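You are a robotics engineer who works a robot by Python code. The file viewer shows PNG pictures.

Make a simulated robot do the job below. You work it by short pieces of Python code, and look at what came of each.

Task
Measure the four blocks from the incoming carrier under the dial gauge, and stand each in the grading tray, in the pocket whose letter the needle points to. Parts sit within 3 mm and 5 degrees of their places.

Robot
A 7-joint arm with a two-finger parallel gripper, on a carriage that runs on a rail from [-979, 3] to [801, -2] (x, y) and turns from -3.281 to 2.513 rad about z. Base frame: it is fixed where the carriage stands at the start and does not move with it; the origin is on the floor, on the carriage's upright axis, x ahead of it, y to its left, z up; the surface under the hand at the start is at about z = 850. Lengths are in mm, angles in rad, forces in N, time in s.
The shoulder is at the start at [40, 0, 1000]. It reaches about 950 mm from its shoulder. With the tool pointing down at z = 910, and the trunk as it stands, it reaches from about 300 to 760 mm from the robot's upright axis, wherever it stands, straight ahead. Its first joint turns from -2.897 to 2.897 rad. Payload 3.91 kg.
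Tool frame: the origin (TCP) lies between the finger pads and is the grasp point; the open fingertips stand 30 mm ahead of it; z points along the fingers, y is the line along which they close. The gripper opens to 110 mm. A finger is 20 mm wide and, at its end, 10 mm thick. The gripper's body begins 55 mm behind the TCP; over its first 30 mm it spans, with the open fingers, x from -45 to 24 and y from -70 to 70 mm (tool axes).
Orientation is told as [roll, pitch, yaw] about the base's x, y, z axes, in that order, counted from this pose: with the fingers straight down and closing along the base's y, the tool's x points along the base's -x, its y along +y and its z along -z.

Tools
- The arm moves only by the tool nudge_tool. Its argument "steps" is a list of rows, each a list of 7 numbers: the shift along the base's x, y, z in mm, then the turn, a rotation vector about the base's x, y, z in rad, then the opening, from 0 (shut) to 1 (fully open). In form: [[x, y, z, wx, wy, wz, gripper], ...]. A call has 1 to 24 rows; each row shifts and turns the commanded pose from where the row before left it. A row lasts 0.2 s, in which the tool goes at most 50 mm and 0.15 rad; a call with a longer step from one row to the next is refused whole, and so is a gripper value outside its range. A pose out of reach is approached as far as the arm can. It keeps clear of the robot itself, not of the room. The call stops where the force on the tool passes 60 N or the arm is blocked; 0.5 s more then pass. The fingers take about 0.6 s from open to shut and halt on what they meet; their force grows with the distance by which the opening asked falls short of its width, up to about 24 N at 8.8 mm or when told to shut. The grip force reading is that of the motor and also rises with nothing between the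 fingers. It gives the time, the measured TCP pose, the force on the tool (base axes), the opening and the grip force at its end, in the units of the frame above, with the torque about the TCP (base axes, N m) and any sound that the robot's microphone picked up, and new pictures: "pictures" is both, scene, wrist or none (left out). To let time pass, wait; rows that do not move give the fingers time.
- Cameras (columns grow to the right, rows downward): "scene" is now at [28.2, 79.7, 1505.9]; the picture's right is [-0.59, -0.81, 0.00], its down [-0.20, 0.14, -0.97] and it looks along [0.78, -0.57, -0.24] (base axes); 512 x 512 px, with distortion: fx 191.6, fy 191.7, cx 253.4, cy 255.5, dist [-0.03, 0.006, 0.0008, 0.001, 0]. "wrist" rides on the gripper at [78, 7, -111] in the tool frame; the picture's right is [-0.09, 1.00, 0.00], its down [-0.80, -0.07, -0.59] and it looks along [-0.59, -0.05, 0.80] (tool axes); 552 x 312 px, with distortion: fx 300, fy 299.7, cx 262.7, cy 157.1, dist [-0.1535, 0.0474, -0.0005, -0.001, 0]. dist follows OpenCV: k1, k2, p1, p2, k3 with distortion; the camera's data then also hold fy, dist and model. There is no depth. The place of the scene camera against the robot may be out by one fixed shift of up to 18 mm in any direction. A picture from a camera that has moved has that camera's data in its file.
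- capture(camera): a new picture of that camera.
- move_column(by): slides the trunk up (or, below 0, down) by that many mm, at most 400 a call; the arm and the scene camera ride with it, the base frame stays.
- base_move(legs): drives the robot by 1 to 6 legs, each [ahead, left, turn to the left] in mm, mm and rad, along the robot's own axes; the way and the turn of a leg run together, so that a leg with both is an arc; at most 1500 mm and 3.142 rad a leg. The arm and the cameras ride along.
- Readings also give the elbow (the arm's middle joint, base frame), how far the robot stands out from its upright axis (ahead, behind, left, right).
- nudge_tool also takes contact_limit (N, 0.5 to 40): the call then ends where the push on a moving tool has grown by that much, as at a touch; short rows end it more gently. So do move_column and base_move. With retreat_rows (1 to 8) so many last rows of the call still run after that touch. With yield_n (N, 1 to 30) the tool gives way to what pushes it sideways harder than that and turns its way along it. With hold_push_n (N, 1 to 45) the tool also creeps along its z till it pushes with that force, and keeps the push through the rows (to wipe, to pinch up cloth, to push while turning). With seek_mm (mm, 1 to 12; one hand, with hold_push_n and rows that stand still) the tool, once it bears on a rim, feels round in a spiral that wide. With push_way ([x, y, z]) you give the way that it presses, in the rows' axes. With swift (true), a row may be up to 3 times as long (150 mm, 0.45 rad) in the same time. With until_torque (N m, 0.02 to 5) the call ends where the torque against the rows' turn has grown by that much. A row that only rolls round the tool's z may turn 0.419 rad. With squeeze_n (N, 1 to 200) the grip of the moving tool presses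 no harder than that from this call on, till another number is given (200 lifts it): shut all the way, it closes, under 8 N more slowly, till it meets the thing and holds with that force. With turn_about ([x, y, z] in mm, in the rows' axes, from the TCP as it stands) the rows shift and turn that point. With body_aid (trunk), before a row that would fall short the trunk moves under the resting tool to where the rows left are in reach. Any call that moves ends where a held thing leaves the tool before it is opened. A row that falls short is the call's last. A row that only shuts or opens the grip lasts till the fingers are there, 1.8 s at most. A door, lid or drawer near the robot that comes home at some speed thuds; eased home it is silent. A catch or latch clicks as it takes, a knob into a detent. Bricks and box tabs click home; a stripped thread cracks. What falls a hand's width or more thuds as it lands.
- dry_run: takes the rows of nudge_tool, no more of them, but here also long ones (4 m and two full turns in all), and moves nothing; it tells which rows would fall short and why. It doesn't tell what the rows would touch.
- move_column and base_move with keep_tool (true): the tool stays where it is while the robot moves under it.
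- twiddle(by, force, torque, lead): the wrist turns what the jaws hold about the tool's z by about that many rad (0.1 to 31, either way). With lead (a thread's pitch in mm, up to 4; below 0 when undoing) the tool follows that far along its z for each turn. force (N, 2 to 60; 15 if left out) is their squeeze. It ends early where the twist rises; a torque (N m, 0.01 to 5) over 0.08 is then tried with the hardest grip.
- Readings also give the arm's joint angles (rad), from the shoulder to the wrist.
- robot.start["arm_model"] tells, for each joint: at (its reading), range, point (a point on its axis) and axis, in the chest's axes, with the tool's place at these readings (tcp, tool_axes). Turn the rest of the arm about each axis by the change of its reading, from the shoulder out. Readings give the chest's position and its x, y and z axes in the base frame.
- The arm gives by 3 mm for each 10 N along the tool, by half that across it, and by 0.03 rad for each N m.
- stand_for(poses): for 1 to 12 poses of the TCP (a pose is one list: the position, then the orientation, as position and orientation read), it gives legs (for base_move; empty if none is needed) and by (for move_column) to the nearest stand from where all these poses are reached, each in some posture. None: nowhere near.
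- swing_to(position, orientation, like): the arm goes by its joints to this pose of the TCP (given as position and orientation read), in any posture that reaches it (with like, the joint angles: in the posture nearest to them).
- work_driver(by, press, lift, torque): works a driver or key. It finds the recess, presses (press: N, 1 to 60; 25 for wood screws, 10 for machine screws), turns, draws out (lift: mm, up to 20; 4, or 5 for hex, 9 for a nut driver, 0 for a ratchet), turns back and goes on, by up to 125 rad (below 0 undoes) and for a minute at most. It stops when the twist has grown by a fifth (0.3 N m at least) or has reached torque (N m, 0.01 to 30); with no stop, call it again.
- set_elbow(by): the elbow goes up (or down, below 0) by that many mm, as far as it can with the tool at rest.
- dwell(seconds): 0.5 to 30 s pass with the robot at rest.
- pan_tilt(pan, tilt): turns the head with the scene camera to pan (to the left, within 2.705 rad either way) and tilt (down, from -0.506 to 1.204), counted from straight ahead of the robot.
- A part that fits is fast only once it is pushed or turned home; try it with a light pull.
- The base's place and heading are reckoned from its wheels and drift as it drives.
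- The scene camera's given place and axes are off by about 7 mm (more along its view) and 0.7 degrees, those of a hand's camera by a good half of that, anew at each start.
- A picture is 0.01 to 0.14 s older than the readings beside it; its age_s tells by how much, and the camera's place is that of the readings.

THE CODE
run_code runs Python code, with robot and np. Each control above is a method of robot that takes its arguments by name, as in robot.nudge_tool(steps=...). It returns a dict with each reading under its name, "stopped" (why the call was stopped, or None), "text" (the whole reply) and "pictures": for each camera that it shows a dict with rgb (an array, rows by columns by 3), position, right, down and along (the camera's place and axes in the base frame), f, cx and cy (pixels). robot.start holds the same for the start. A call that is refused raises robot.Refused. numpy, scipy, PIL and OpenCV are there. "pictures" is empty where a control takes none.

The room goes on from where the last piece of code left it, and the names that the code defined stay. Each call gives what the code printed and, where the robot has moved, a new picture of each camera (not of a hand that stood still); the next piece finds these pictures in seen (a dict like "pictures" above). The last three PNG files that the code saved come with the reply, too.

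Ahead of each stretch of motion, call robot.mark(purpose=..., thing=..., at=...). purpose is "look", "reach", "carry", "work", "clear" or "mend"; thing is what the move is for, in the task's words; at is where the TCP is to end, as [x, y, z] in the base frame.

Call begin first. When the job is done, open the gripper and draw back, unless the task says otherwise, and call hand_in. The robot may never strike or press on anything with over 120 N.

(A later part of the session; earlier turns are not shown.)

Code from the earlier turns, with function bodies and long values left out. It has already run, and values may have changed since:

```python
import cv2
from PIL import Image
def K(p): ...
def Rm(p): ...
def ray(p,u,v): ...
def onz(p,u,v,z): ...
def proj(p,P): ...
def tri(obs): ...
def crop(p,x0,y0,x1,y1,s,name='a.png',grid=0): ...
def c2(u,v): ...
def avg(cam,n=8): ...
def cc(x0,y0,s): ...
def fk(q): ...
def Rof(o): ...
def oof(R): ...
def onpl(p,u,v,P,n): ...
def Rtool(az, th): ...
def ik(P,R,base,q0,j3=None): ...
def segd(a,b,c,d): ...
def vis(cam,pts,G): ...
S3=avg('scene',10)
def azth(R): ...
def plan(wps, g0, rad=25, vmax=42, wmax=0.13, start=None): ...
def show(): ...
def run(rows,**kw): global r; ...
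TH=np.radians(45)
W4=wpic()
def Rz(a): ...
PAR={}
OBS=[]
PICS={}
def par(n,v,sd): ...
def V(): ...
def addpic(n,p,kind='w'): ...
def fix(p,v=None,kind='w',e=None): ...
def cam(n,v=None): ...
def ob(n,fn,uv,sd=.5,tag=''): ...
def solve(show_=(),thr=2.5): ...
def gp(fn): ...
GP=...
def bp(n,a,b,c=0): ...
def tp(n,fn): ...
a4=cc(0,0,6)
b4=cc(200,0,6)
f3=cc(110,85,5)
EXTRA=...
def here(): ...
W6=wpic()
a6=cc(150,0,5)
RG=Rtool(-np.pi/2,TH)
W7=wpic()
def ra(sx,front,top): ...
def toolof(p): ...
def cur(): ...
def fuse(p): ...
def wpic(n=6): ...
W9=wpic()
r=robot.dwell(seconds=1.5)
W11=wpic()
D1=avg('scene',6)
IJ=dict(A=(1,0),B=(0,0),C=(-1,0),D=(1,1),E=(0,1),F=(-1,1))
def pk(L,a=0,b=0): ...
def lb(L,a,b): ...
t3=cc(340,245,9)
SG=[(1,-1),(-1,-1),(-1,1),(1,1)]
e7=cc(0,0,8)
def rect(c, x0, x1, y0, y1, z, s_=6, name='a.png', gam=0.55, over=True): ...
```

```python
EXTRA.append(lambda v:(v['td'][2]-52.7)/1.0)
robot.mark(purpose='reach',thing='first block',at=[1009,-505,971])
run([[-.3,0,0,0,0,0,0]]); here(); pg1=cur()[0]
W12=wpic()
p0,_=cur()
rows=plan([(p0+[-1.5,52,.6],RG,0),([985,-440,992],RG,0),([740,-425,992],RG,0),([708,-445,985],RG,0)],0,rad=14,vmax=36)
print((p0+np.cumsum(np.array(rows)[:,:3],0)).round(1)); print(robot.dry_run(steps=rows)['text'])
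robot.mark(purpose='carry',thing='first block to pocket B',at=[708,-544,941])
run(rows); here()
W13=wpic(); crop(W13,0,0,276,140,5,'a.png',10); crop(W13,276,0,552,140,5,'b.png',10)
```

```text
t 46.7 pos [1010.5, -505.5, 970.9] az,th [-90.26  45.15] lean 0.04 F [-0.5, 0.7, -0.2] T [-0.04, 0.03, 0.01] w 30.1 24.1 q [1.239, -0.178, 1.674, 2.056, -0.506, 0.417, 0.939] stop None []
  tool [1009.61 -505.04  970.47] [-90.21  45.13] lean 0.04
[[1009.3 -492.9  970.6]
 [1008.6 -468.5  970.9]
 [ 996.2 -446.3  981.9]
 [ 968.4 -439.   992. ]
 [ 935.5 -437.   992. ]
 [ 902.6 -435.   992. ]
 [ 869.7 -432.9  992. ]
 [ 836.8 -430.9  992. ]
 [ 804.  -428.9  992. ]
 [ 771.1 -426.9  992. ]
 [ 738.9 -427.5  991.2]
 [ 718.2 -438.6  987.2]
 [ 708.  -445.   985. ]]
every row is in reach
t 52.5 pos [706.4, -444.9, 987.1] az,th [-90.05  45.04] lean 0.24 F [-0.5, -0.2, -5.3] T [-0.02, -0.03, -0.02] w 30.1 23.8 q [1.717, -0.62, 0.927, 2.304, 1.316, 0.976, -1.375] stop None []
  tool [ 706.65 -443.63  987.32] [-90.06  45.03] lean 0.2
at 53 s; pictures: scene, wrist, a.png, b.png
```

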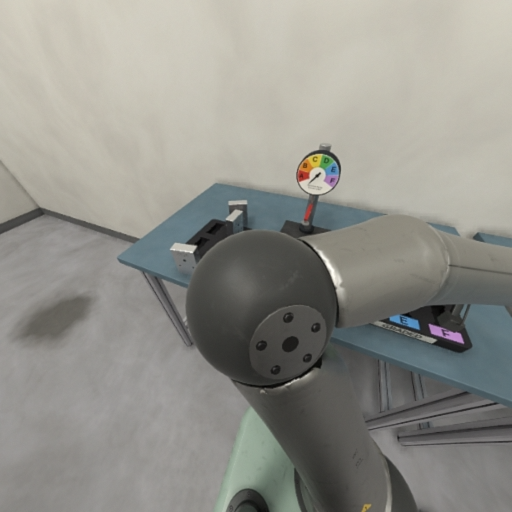

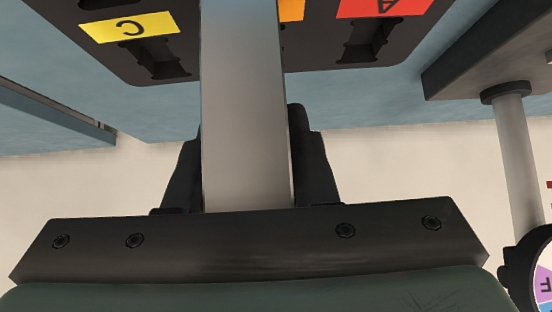

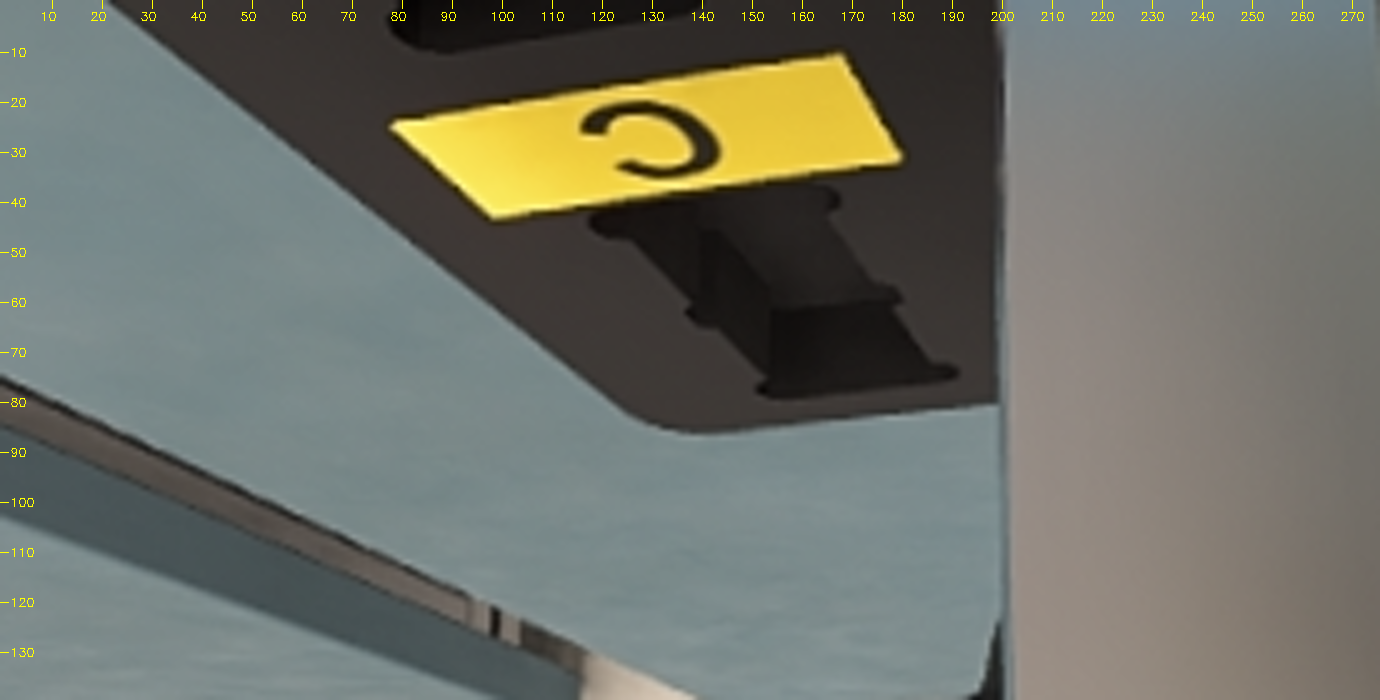

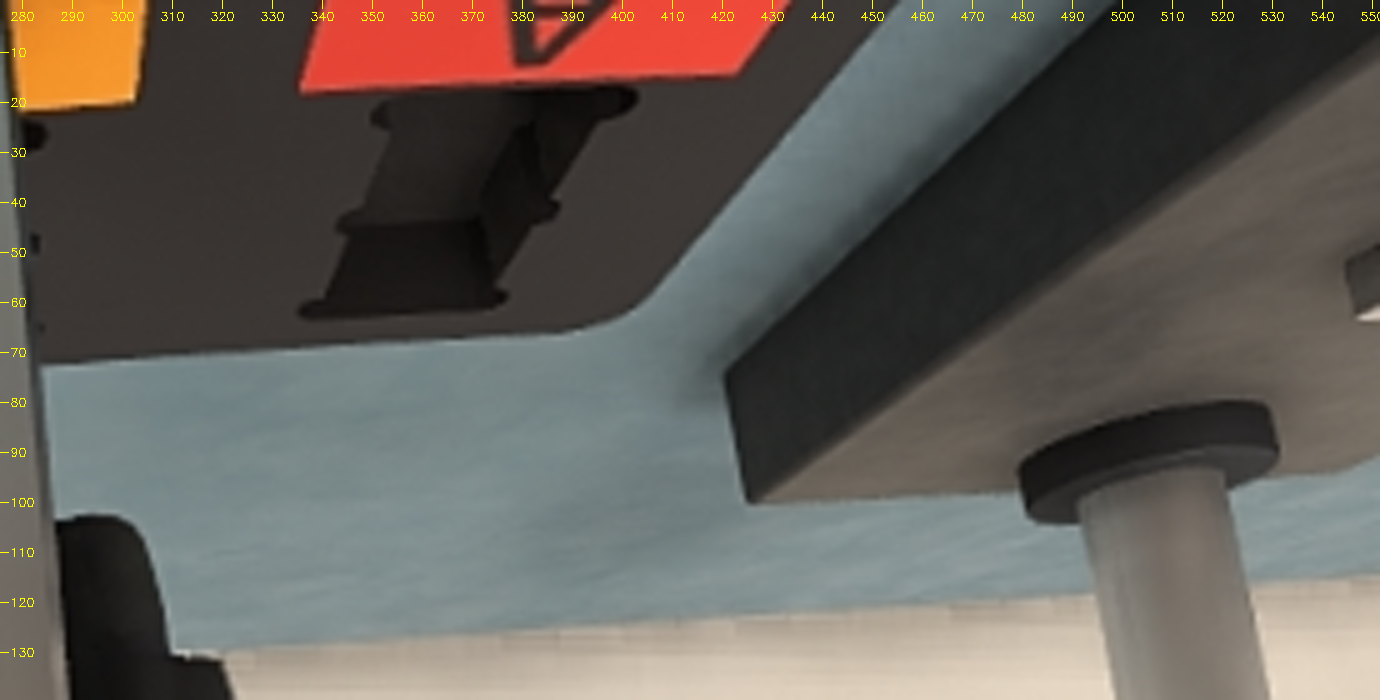

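```python
addpic('W13',W13); PAR['eW13'][2]=np.array([.6]*3+[.001]*3); l5=cc(0,0,5); r5=cc(276,0,5)
par('nt',[19,20.5,34],3)
def nt(L,a,b): return lambda v:v['t'][:3]+Rz(v['t'][3])@np.array([IJ[L][0]*v['td'][0]+a*v['nt'][1 if b else 0],IJ[L][1]*v['td'][1]+b*v['nt'][2],0])
for sg,a in {(-1,1):(386,124),(1,1):(842,51),(1,-1):(906,161),(-1,-1):(492,223)}.items(): ob('W13',lb('C',*sg),l5(*a),.4,'lC')
ob('W13',lb('A',-1,-1),r5(298,95),.4,'lA'); ob('W13',lb('A',1,-1),r5(738,74),.4,'lA'); ob('W13',lb('B',1,-1),r5(135,101),.4,'lB')
GP['pBLb']=gp(lambda d:[d[5],d[8],-d[9]])
ob('W13',GP['pBL'],r5(748,505),.5,'pBL'); ob('W13',GP['pBLb'],r5(724,373),.6,'pBLb')
for sg,a in {(-1,0):(686,313),(1,0):(904,296),(-1,-1):(755,388),(1,-1):(960,373),(-1,1):(589,222),(1,1):(841,199)}.items(): ob('W13',nt('C',*sg),l5(*a),.6,'nC')
for sg,a in {(-1,0):(335,223),(1,0):(560,208),(-1,-1):(297,311),(1,-1):(508,296),(-1,1):(371,117),(1,1):(638,98)}.items(): ob('W13',nt('A',*sg),r5(*a),.6,'nA')
solve(['mw','g','gd','bd','t','td','nt','eW13'])
print({L:pk(L)(V()) for L in IJ})
_=rect(cam('W13'),570,850,-605,-455,V()['t'][2],5)
def edges(p,rows=(20,60,90)):
    g=p['rgb'].astype(float); out=[]
    for y in rows:
        e=[]
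        for x0,x1 in ((190,208),(274,296)):
            l=g[y-2:y+3,x0:x1].mean(0); d=np.linalg.norm(np.diff(l,axis=0),axis=1); i=d.argmax(); j=np.arange(max(i-1,0),min(i+2,len(d))); e.append(round(x0+.5+(j*d[j]).sum()/d[j].sum(),1))
        out.append(e)
    return np.array(out).tolist()
Image.fromarray(np.hstack([cv2.resize(p['rgb'][0:220,185:305],None,fx=4,fy=4,interpolation=cv2.INTER_CUBIC) for p in (W9,W12,W13)])).save('b.png')
for p in (W6,W9,W12,W13): print(edges(p,(150,175,195)))
```

```text
mw [3.907, -1.84, 0.52, -0.002, -0.003, 0.004] +- [0.352, 0.497, 0.638, 0.002, 0.002, 0.001]
g [1025.554, -541.228, 890.988, -0.0] +- [0.407, 0.609, 0.679, 0.002]
gd [11.267, 106.685, 17.862, 49.919, 14.744, -104.843, 71.638, 185.451, -145.081, 37.635] +- [0.363, 0.376, 0.308, 0.3, 0.32, 0.354, 0.437, 0.486, 0.606, 0.76]
bd [72.249, 29.653, 101.03] +- [0.651, 0.295, 1.234]
t [710.182, -542.876, 881.227, -0.001] +- [0.608, 0.944, 0.701, 0.003]
td [89.935, 114.339, 52.831, 33.5, 13.573, 17.364, 33.335] +- [0.305, 0.611, 0.378, 0.163, 0.146, 0.599, 1.049]
eW13 [0.311, 0.053, -0.437, -0.0, -0.001, -0.0] +- [0.573, 0.489, 0.591, 0.001, 0.001, 0.001]
nt [19.878, 20.744, 32.628] +- [0.287, 0.203, 0.385]
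rms 0.65 []
{'A': array([ 800.12, -542.98,  881.23]), 'B': array([ 710.18, -542.88,  881.23]), 'C': array([ 620.25, -542.77,  881.23]), 'D': array([ 800.25, -428.64,  881.23]), 'E': array([ 710.31, -428.54,  881.23]), 'F': array([ 620.38, -428.43,  881.23])}
[[201.5, 289.7], [202.3, 291.6], [202.4, 292.9]]
[[201.5, 290.0], [202.5, 291.8], [202.7, 293.2]]
[[200.5, 290.1], [201.4, 292.0], [201.7, 293.3]]
[[200.5, 290.2], [201.5, 292.1], [204.3, 293.3]]
at 53 s; pictures: a.png, b.png
```

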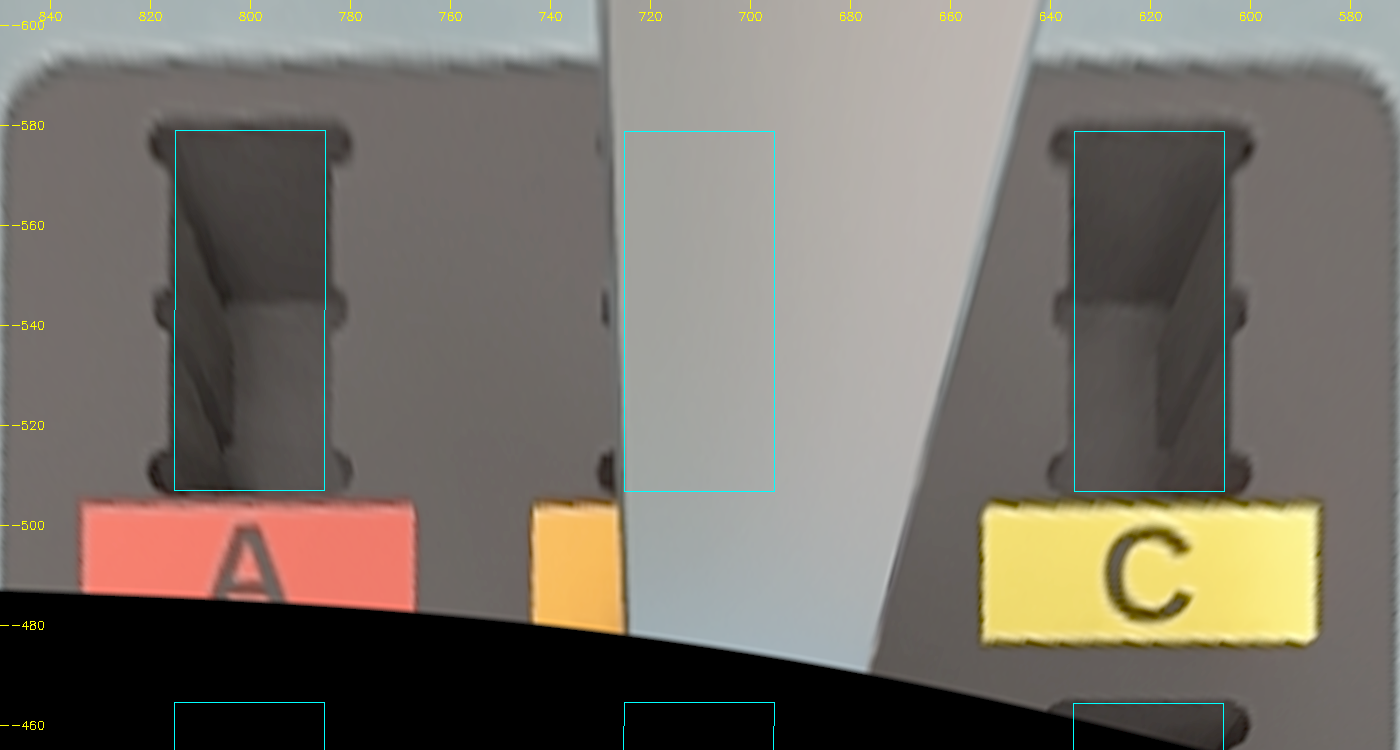

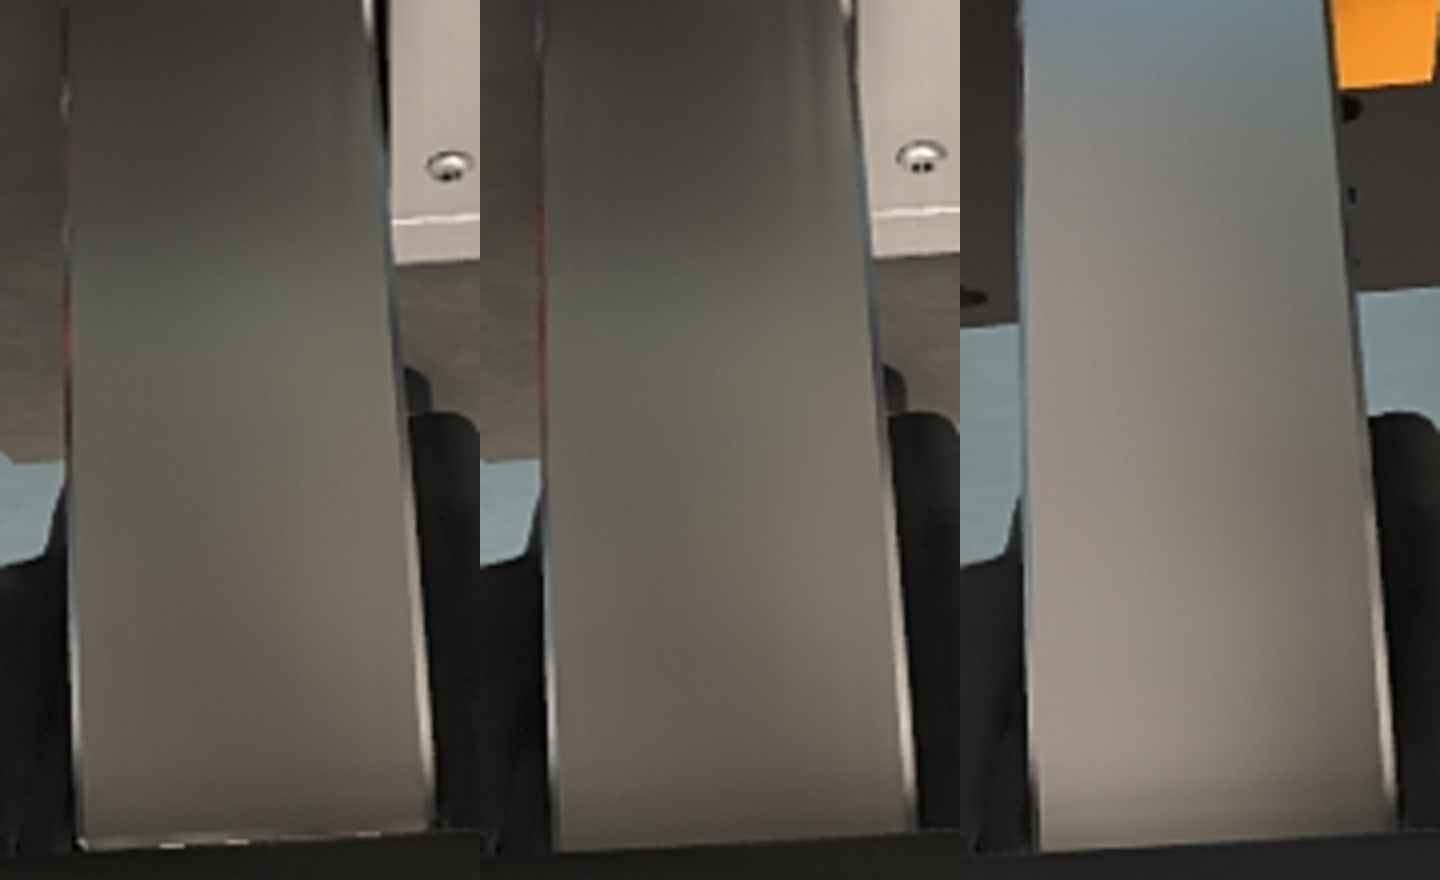

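```python
RT=Rtool(-np.pi/2,np.radians(45.1))
rows=plan([([709.6,-530,976],RT,0),([710.2,-542.7,966],RT,0)],0,rad=14,vmax=30)
run(rows); here()
W14=wpic(); crop(W14,0,0,276,140,5,'a.png',10); crop(W14,276,0,552,140,5,'b.png',10)
_=rect(fix(W14),570,850,-605,-525,V()['t'][2],5,'c.png')
```

```text
t 54.3 pos [710.7, -544.7, 962.8] az,th [-90.05  45.04] lean 0.24 F [-0.8, 0.2, -5.4] T [-0.02, 0.01, -0.01] w 30.1 24.0 q [2.021, -0.511, 1.412, 2.108, 1.384, 0.778, -1.314] stop None []
  tool [ 710.4 -543.7  962.6] [-90.05  44.94] lean 0.26
at 54 s; pictures: scene, wrist, a.png, b.png, c.png
```

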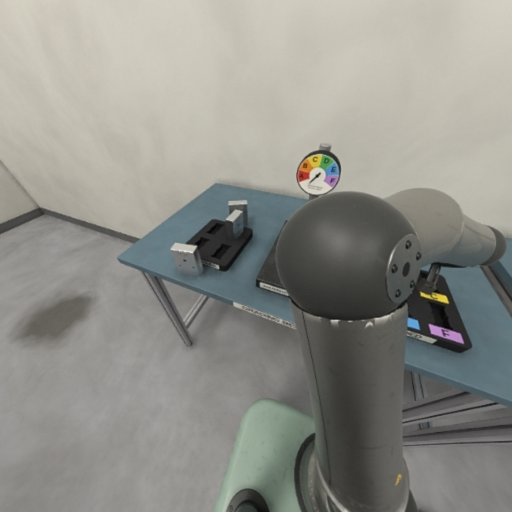

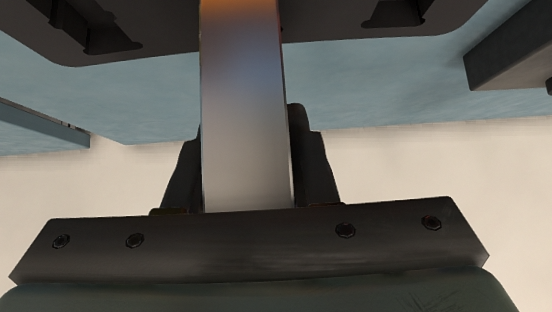

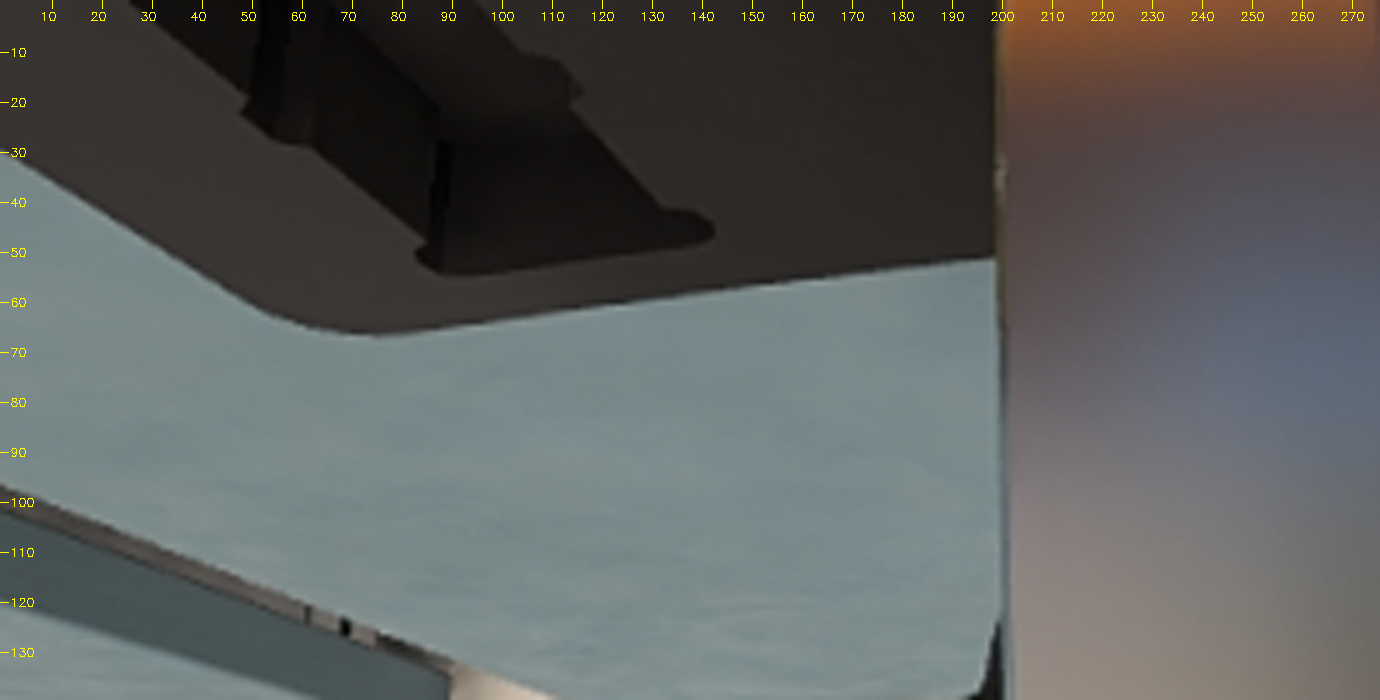

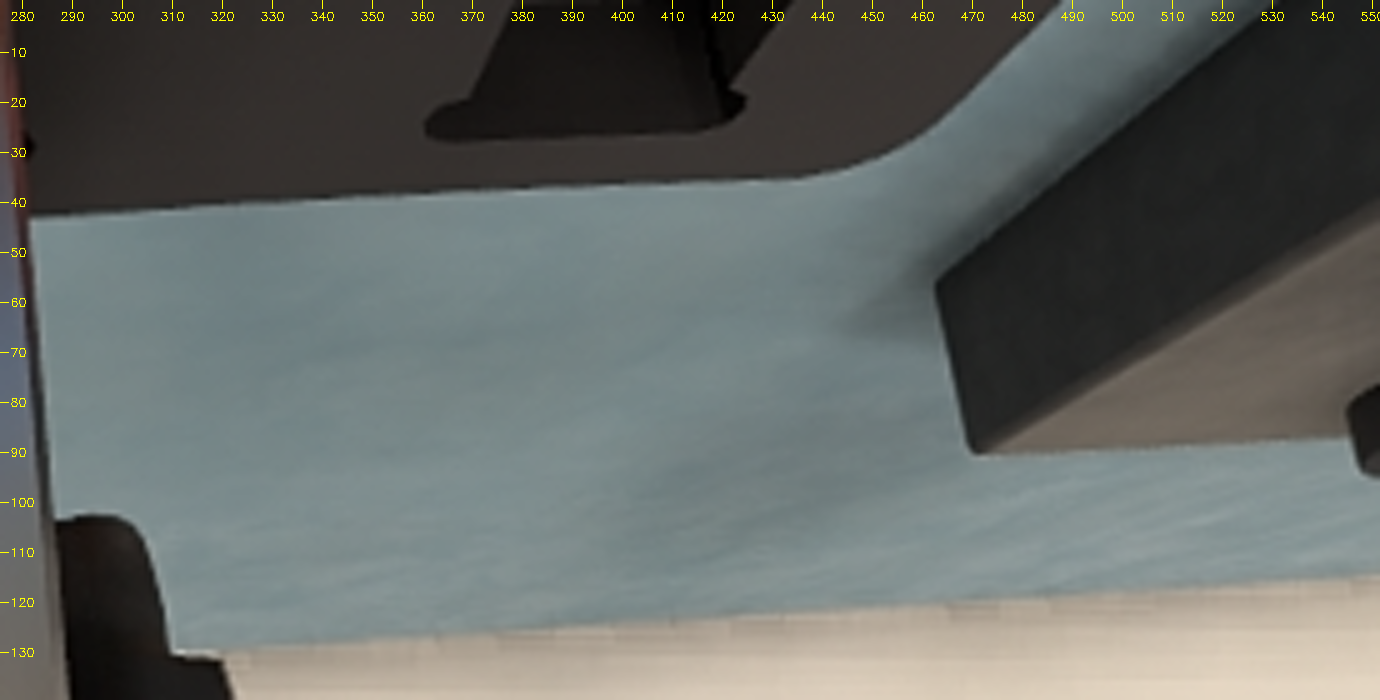

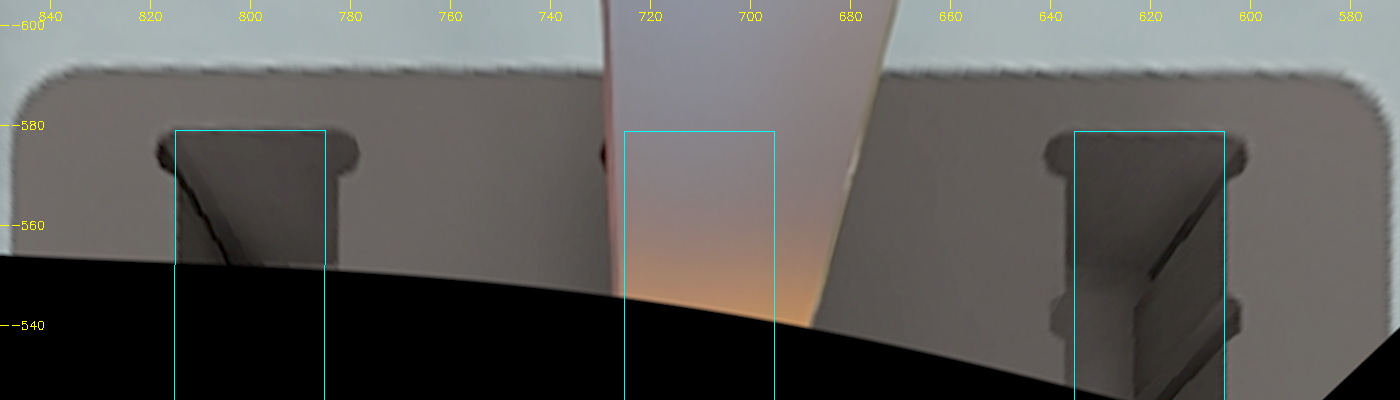

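```python
def addw(n,p): addpic(n,p); PAR['e'+n][2]=np.array([.7]*3+[.001]*3)
addw('W14',W14)
for sg,a in {(-1,0):(243,116),(1,0):(581,87),(-1,-1):(415,254),(1,-1):(715,230)}.items(): ob('W14',nt('C',*sg),l5(*a),.6 if sg[1] else 1.5,'nC')
for sg,a in {(-1,-1):(423,127),(1,-1):(747,102)}.items(): ob('W14',nt('A',*sg),r5(*a),.6,'nA')
ob('W14',GP['pBL'],r5(971,456),.5,'pBL'); ob('W14',GP['pBLb'],r5(935,283),.6,'pBLb')
solve(['mw','g','t','td','eW14'])
def toolfit(n):
    v=V(); v=dict(v); v['mw']=np.zeros(6); return toolof(cam(n,v))
def bottom(n,hold):
    o,R=toolfit(n); return o+R@hold
hold=Rtool(-np.pi/2,np.radians(45.13)).T@np.array([0,-.3,-79.6])
print(toolfit('W14')[0],np.degrees(azth(toolfit('W14')[1])),'bottom - pocket',bottom('W14',hold)-pk('B')(V()))
_=rect(cam('W14'),570,850,-605,-525,V()['t'][2],5,'c.png')
c=cam('W14'); o=toolfit('W14')[0]
for y,e in zip((150,175),edges(W14,(150,175))):
    print(e,[onpl(c,x,y,o+[0,35.2,0],[0,1,0])-o for x in e])
```

```text
mw [3.895, -1.812, 0.336, -0.002, -0.003, 0.003] +- [0.341, 0.492, 0.599, 0.002, 0.002, 0.001]
g [1025.484, -541.363, 890.668, -0.0] +- [0.4, 0.601, 0.642, 0.002]
t [710.04, -542.649, 881.028, -0.002] +- [0.487, 0.803, 0.649, 0.002]
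td [89.893, 114.451, 52.813, 33.477, 13.574, 17.36, 33.427] +- [0.285, 0.599, 0.338, 0.156, 0.145, 0.599, 1.036]
eW14 [0.306, 0.641, -0.321, 0.0, -0.0, -0.0] +- [0.503, 0.471, 0.53, 0.001, 0.001, 0.001]
rms 0.72 [('W14', 'nC', [0.5, 2.3])]
[ 710.74 -543.5   963.33] [-90.03  44.95] bottom - pocket [ 1.06 -0.91  2.7 ]
[200.5, 290.2] [array([-15.01,  35.2 ,   2.56]), array([15.28, 35.2 ,  4.86])]
[201.4, 292.1] [array([-14.99,  35.2 ,  11.12]), array([15.25, 35.2 , 13.22])]
at 54 s; pictures: c.png
```

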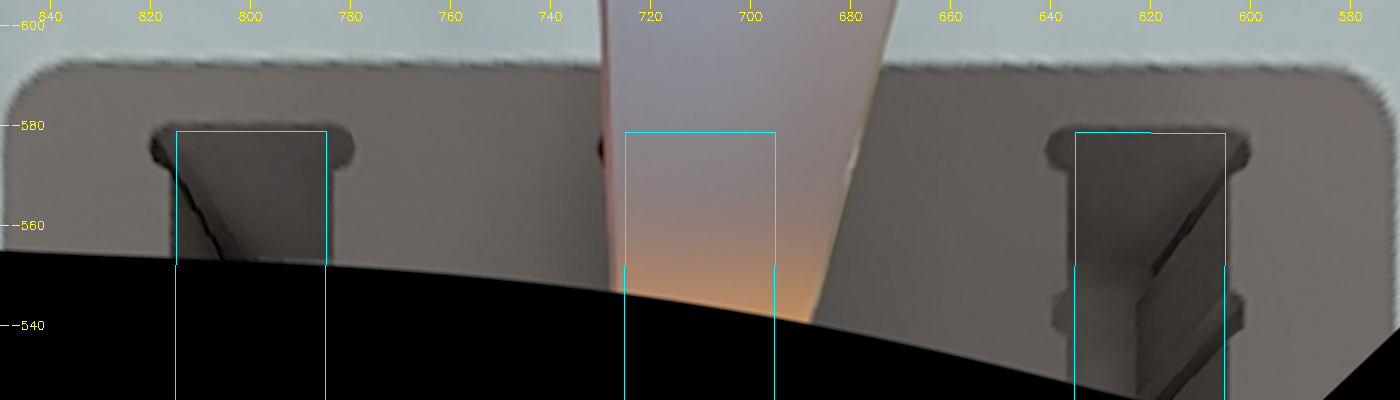

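```python
rows=[[-1,1,-.3,0,0,0,0]]+[[0,0,-1.5,0,0,0,0]]*3+[[0,0,-3.5,0,0,0,0]]*4+[[0,0,-1,0,0,0,0]]*8
run(rows,contact_limit=6); here()
W15=wpic(); crop(W15,0,0,552,230,2.5,'a.png',20)
```

```text
t 58.0 pos [708.9, -544.2, 939.7] az,th [-90.06  45.15] lean 0.12 F [0.2, 0.1, -4.4] T [-0.03, 0.04, 0.0] w 30.1 23.9 q [2.068, -0.492, 1.489, 2.145, 1.447, 0.73, -1.395] stop stopped in row 16: the force on the tool changed by as much as was asked; the commanded pose now lies on the row's line, as far along as the tool got []
  tool [ 708.23 -543.03  939.51] [-90.05  45.06] lean 0.11
at 58 s; pictures: scene, wrist, a.png
```

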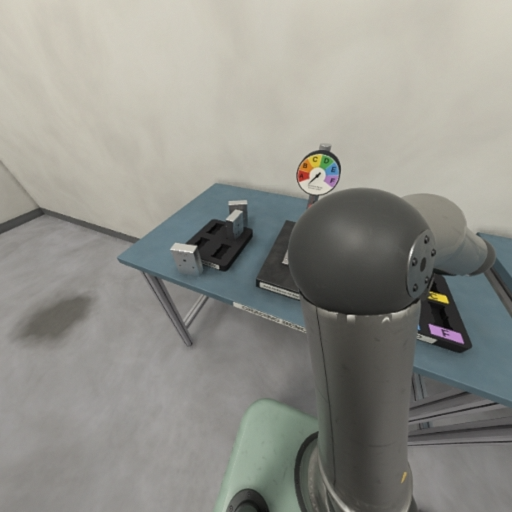

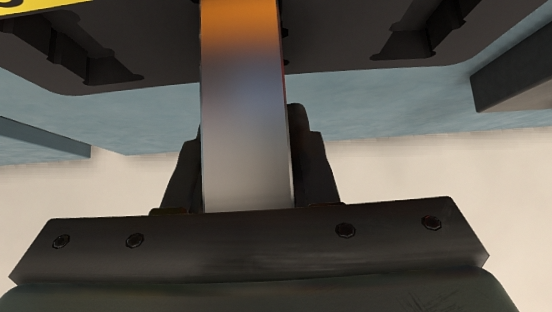

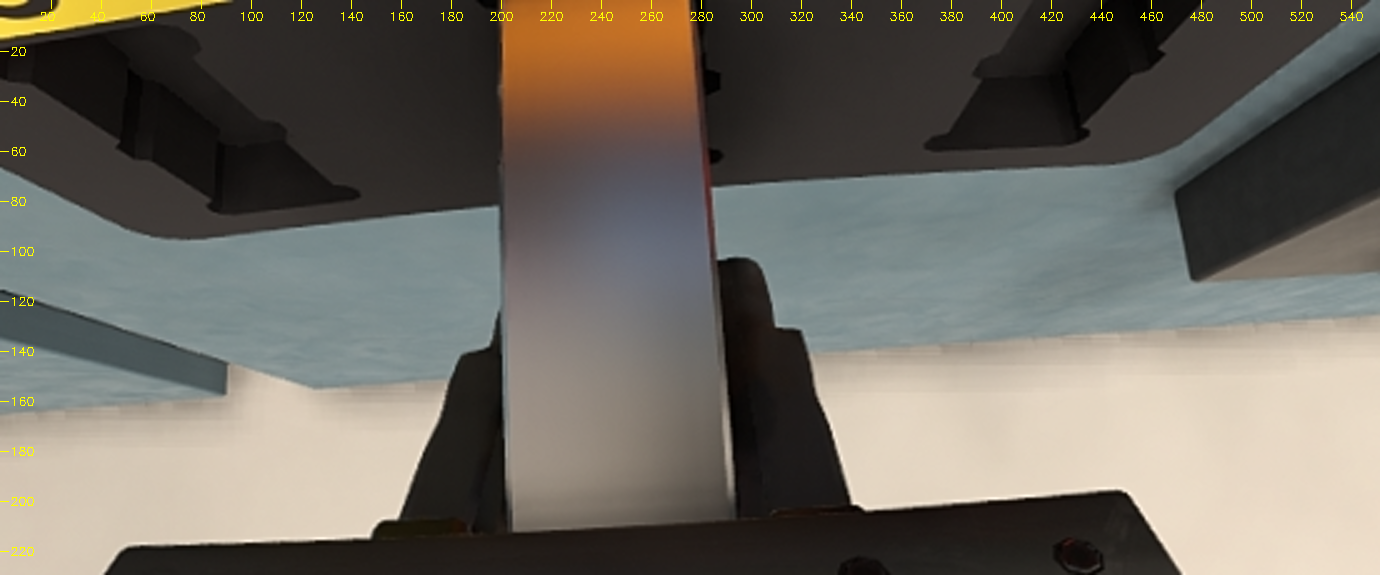

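```python
v=V(); p0,R=cur(); RF=Rtool(v['F'][3],TH); pre=v['F'][:3]-[0,0,22]-110*RF[:,2]
robot.mark(purpose='clear',thing='first block',at=(p0-85*R[:,2]).round().tolist())
run([[0,0,0,0,0,0,.46]])
rows=plan([(p0-100*R[:,2],RG,.5),([930,-385,1030],Rtool(np.radians(-50),TH),.6),(pre,RF,.66)],.46,rad=25,vmax=44)
print((p0+np.cumsum(np.array(rows)[:,:3],0)).round(1)); print(robot.dry_run(steps=rows)['text'])
```

```text
t 58.6 pos [708.9, -544.3, 939.9] az,th [-90.06  45.15] lean 0.12 F [0.2, -0.1, -0.2] T [0.01, 0.0, 0.0] w 50.8 0.0 q [2.068, -0.492, 1.489, 2.145, 1.449, 0.73, -1.395] stop None []
[[ 708.2 -531.7  950.7]
 [ 708.2 -509.2  973.2]
 [ 710.3 -479.6 1001.9]
 [ 737.5 -460.6 1012.6]
 [ 774.9 -445.9 1015.9]
 [ 812.3 -431.2 1019.3]
 [ 849.6 -416.5 1022.6]
 [ 887.  -401.8 1026. ]
 [ 924.2 -388.  1028.9]
 [ 959.5 -381.4 1027.9]
 [ 994.2 -377.4 1025.7]
 [1028.9 -373.3 1023.5]
 [1063.6 -369.3 1021.2]
 [1098.3 -365.2 1019. ]
 [1133.  -361.1 1016.7]
 [1167.7 -357.1 1014.5]
 [1202.4 -353.  1012.3]
 [1228.1 -350.  1010.6]
 [1240.9 -348.5 1009.8]]
every row is in reach
at 59 s; pictures: scene, wrist
```

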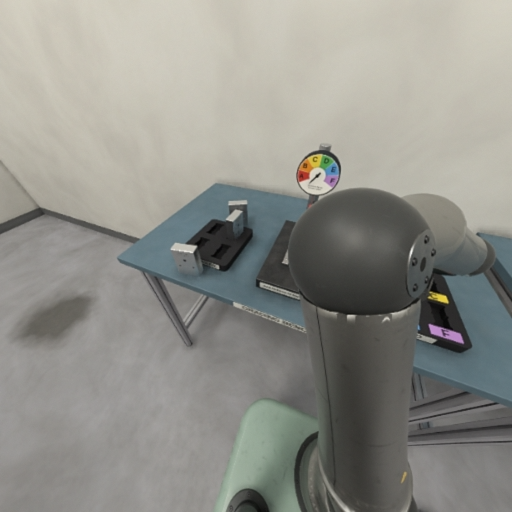

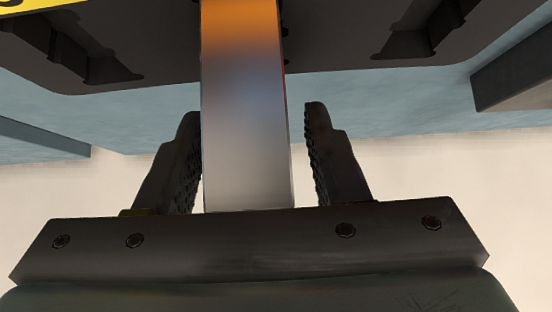

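```python
robot.mark(purpose='reach',thing='second block',at=pre.round().tolist())
run(rows); here()
W16=wpic(); crop(W16,150,0,400,160,5,'a.png',10)
S5=avg('scene',6); crop(S5,330,215,480,360,7,'b.png',10)
```

```text
t 62.9 pos [1242.1, -348.3, 1008.6] az,th [10.53 45.09] lean 0.16 F [0.3, 0.2, -0.4] T [-0.01, 0.02, 0.01] w 71.8 0.0 q [1.368, -0.813, 1.438, 1.778, 1.58, 1.669, -1.733] stop None []
  tool [1242.02 -348.1  1008.78] [10.55 45.02] lean 0.17
at 63 s; pictures: scene, wrist, a.png, b.png
```

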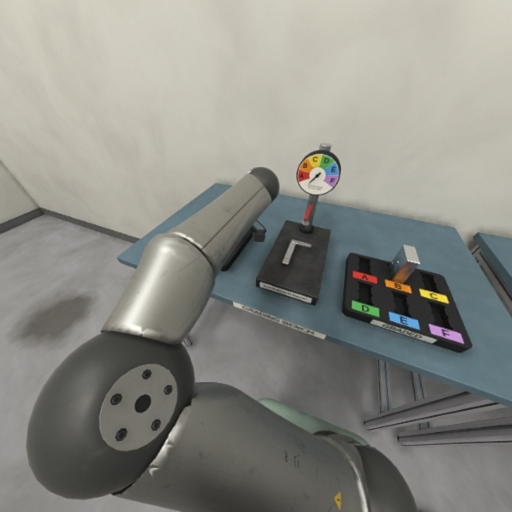

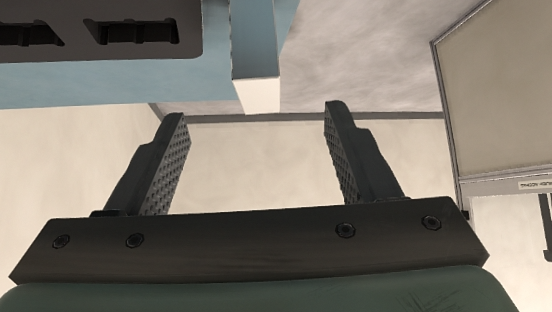

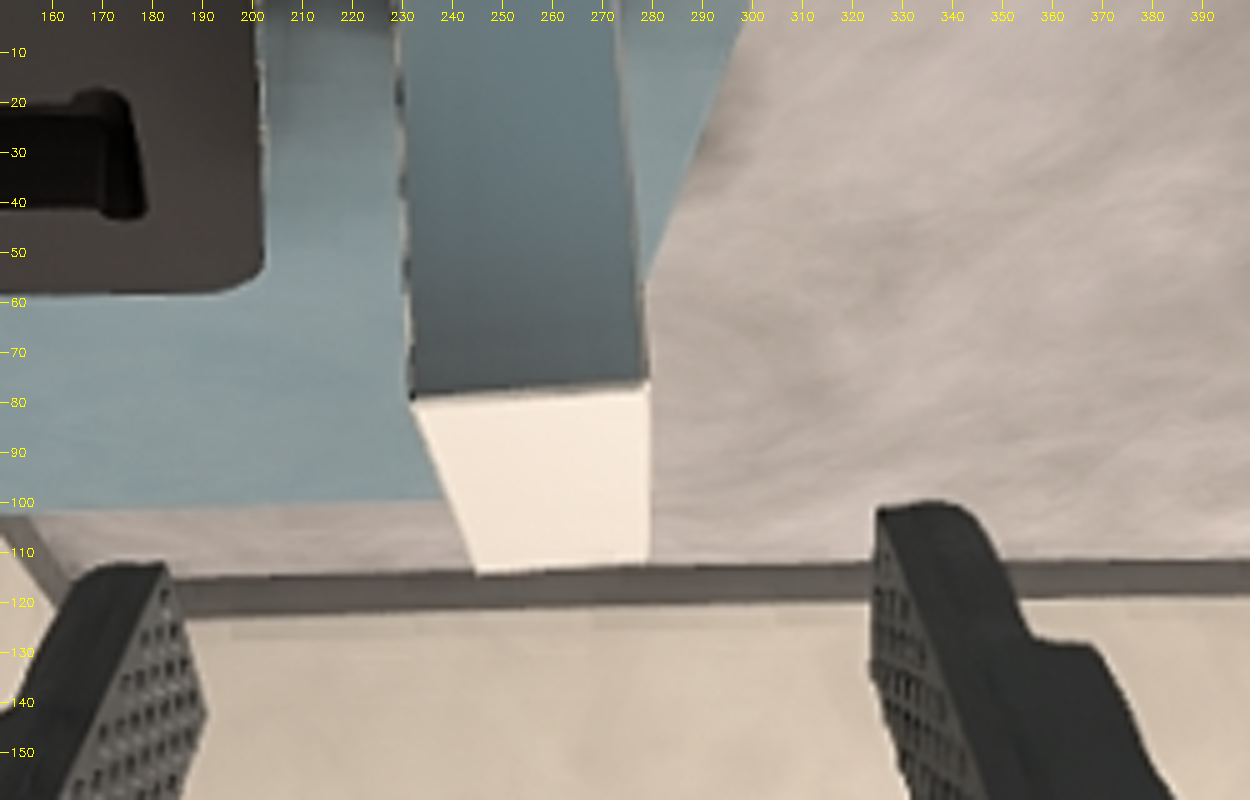

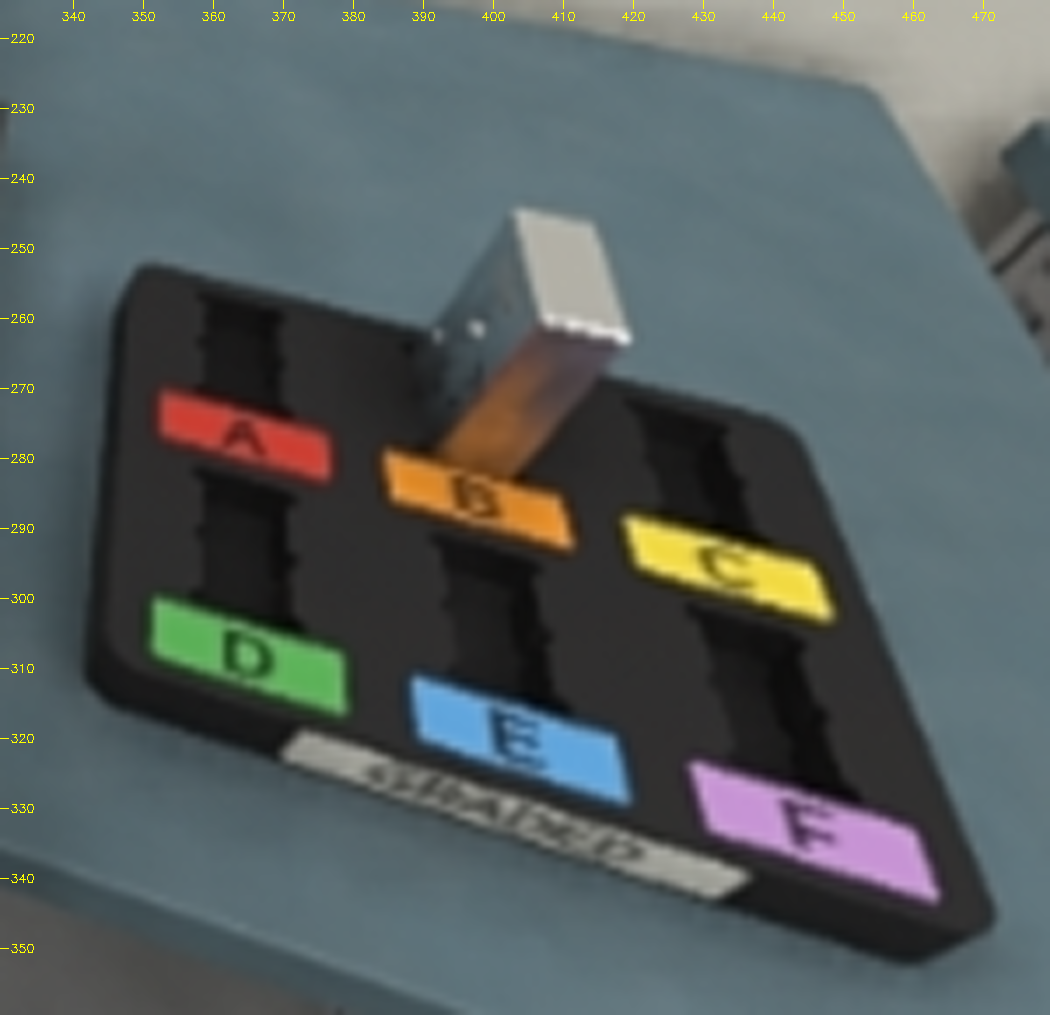

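```python
addw('W16',W16)
for sg,q in {(-1,-1):(409,399),(-1,1):(652,384),(1,1):(650,564),(1,-1):(476,578)}.items(): ob('W16',bp('F',*sg),a6(*q),.5,'F')
solve(['F','bd'])
v=V(); RF=Rtool(v['F'][3],TH); tgt=v['F'][:3].copy(); tgt[2]=932.5
robot.mark(purpose='reach',thing='second block',at=tgt.round().tolist())
run(plan([(tgt,RF,.5)],.66,vmax=30,start=toolfit('W16'))); here(); print(tgt,np.degrees(v['F'][3]))
W17=wpic(); crop(W17,150,0,400,230,4,'a.png',10)
def inhand(p,cols=((185,215),(275,305)),rows=(150,175),e=None):
    # rear face's distance behind the TCP and its sideways offset, from its apparent width
    c=fix(p); o,R=toolof(p); az=azth(R)[0]; f=Rz(az)[:,0]; l=Rz(az)[:,1]; out=[]
    for y,(xl,xr) in zip(rows,e or edges(p,rows)):
        a,b=[onpl(c,x,y,o-35*f,f) for x in (xl,xr)]; k=30.2/((b-a)@l); m=c['position']+k*((a+b)/2-c['position']); out.append([-(m-o)@f,(m-o)@l])
    return np.round(out,1).tolist()
print(edges(W17,(150,175,195)),inhand(W17),inhand(W14),inhand(W9))
```

```text
bd [72.88, 29.658, 101.351] +- [0.617, 0.249, 1.134]
F [1315.198, -333.624, 955.14, 0.176] +- [1.374, 0.703, 0.905, 0.005]
rms 0.73 [('W14', 'nC', [0.5, 2.3]), ('W14', 'nC', [-0.8, -1.5])]
t 64.5 pos [1315.1, -332.3, 933.3] az,th [10.06 45.15] lean -0.08 F [0.8, -0.5, 1.1] T [-0.02, -0.02, -0.01] w 57.0 0.0 q [1.356, -0.939, 1.588, 1.772, 1.737, 1.531, -1.717] stop None []
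  tool [1315.36 -331.96  933.62] [10.08 45.08] lean -0.08
[1315.2  -333.62  932.5 ] 10.076376194256422
[[195.8, 284.5], [194.5, 286.5], [197.3, 287.7]] [[34.4, -1.7], [36.9, -1.7]] [[35.2, 0.1], [35.1, 0.1]] [[33.9, 0.1], [33.5, 0.1]]
at 65 s; pictures: scene, wrist, a.png
```

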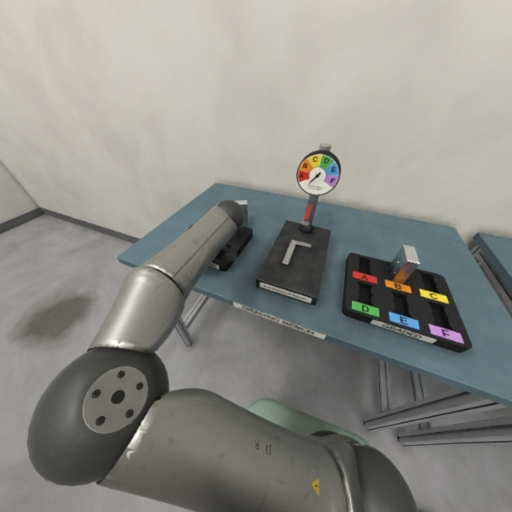

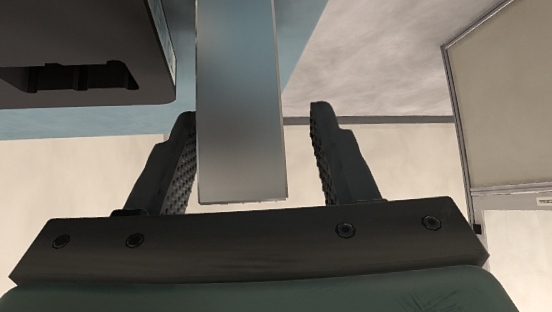

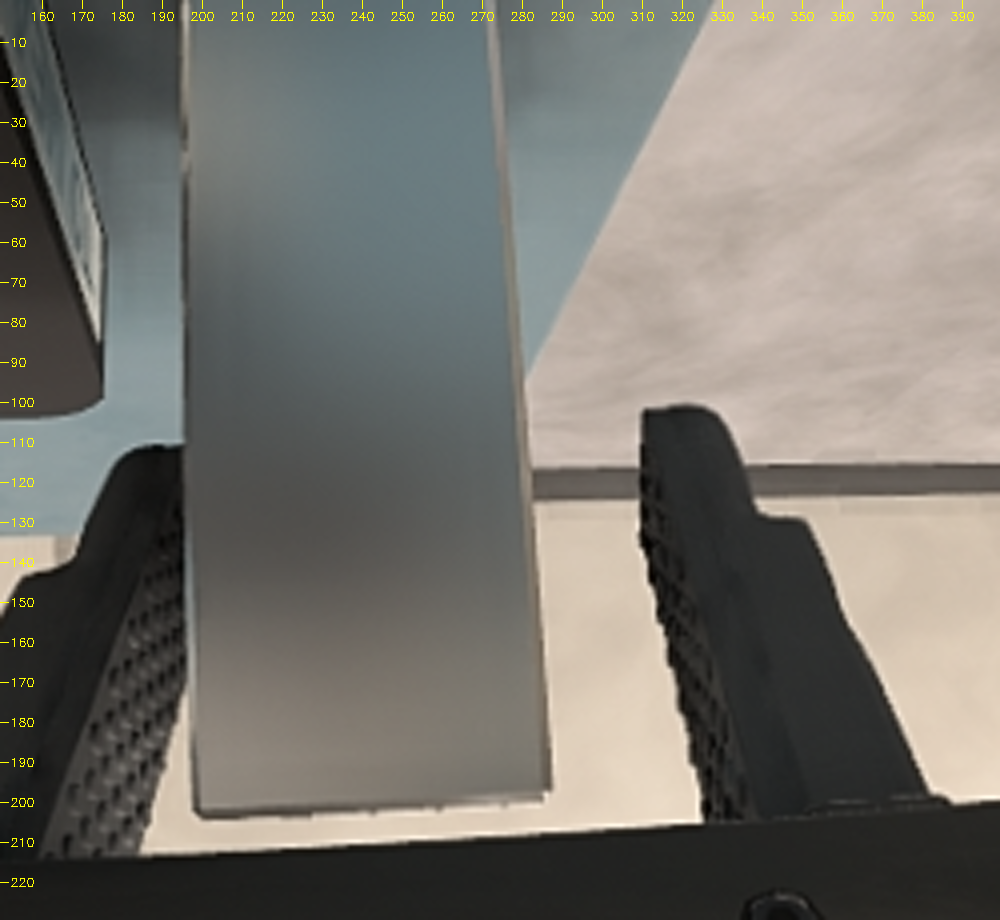

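```python
run([[.3,-1.6,0,0,0,0,.4],[0,0,0,0,0,0,0]]); here()
assert 28<r['gripper_width']<32
W18=wpic(); p0,Rg=cur()
rows=plan([(p0+[-4,0,50],Rg,0),([1100,-395,1004],Rtool(np.radians(-62),TH),0),([1002,-434,1004],RG,0),([1004,-440,983],RG,0)],0,rad=30,vmax=34)
print(len(rows),robot.dry_run(steps=rows)['text'])
robot.mark(purpose='carry',thing='second block',at=[1004,-440,983])
run(rows); here()
W19=wpic(); crop(W19,100,0,450,230,4,'a.png',10); print(edges(W18,(150,175,195)),edges(W19,(150,175,195)),inhand(W18),inhand(W19))
```

```text
t 65.2 pos [1315.0, -335.8, 933.6] az,th [10.14 45.15] lean 0.0 F [-2.1, 1.3, 0.0] T [0.08, -0.07, 0.0] w 29.7 23.4 q [1.365, -0.939, 1.592, 1.765, 1.735, 1.532, -1.717] stop None []
  tool [1315.04 -335.65  934.19] [10.1  45.13] lean -0.03
19 every row is in reach
t 70.8 pos [1004.7, -439.4, 982.0] az,th [-89.95  44.86] lean 0.0 F [0.3, -0.6, -5.8] T [0.01, 0.04, 0.01] w 29.7 24.3 q [1.426, 0.237, 2.204, 2.183, -1.117, 0.801, 1.478] stop None []
  tool [1004.44 -438.95  981.69] [-89.91  44.84] lean -0.06
[[201.3, 289.9], [201.5, 291.7], [202.5, 290.3]] [[200.9, 290.1], [201.5, 291.9], [202.4, 293.2]] [[34.0, 0.1], [34.6, 0.1]] [[34.7, 0.2], [34.8, 0.1]]
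at 71 s; pictures: scene, wrist, a.png
```

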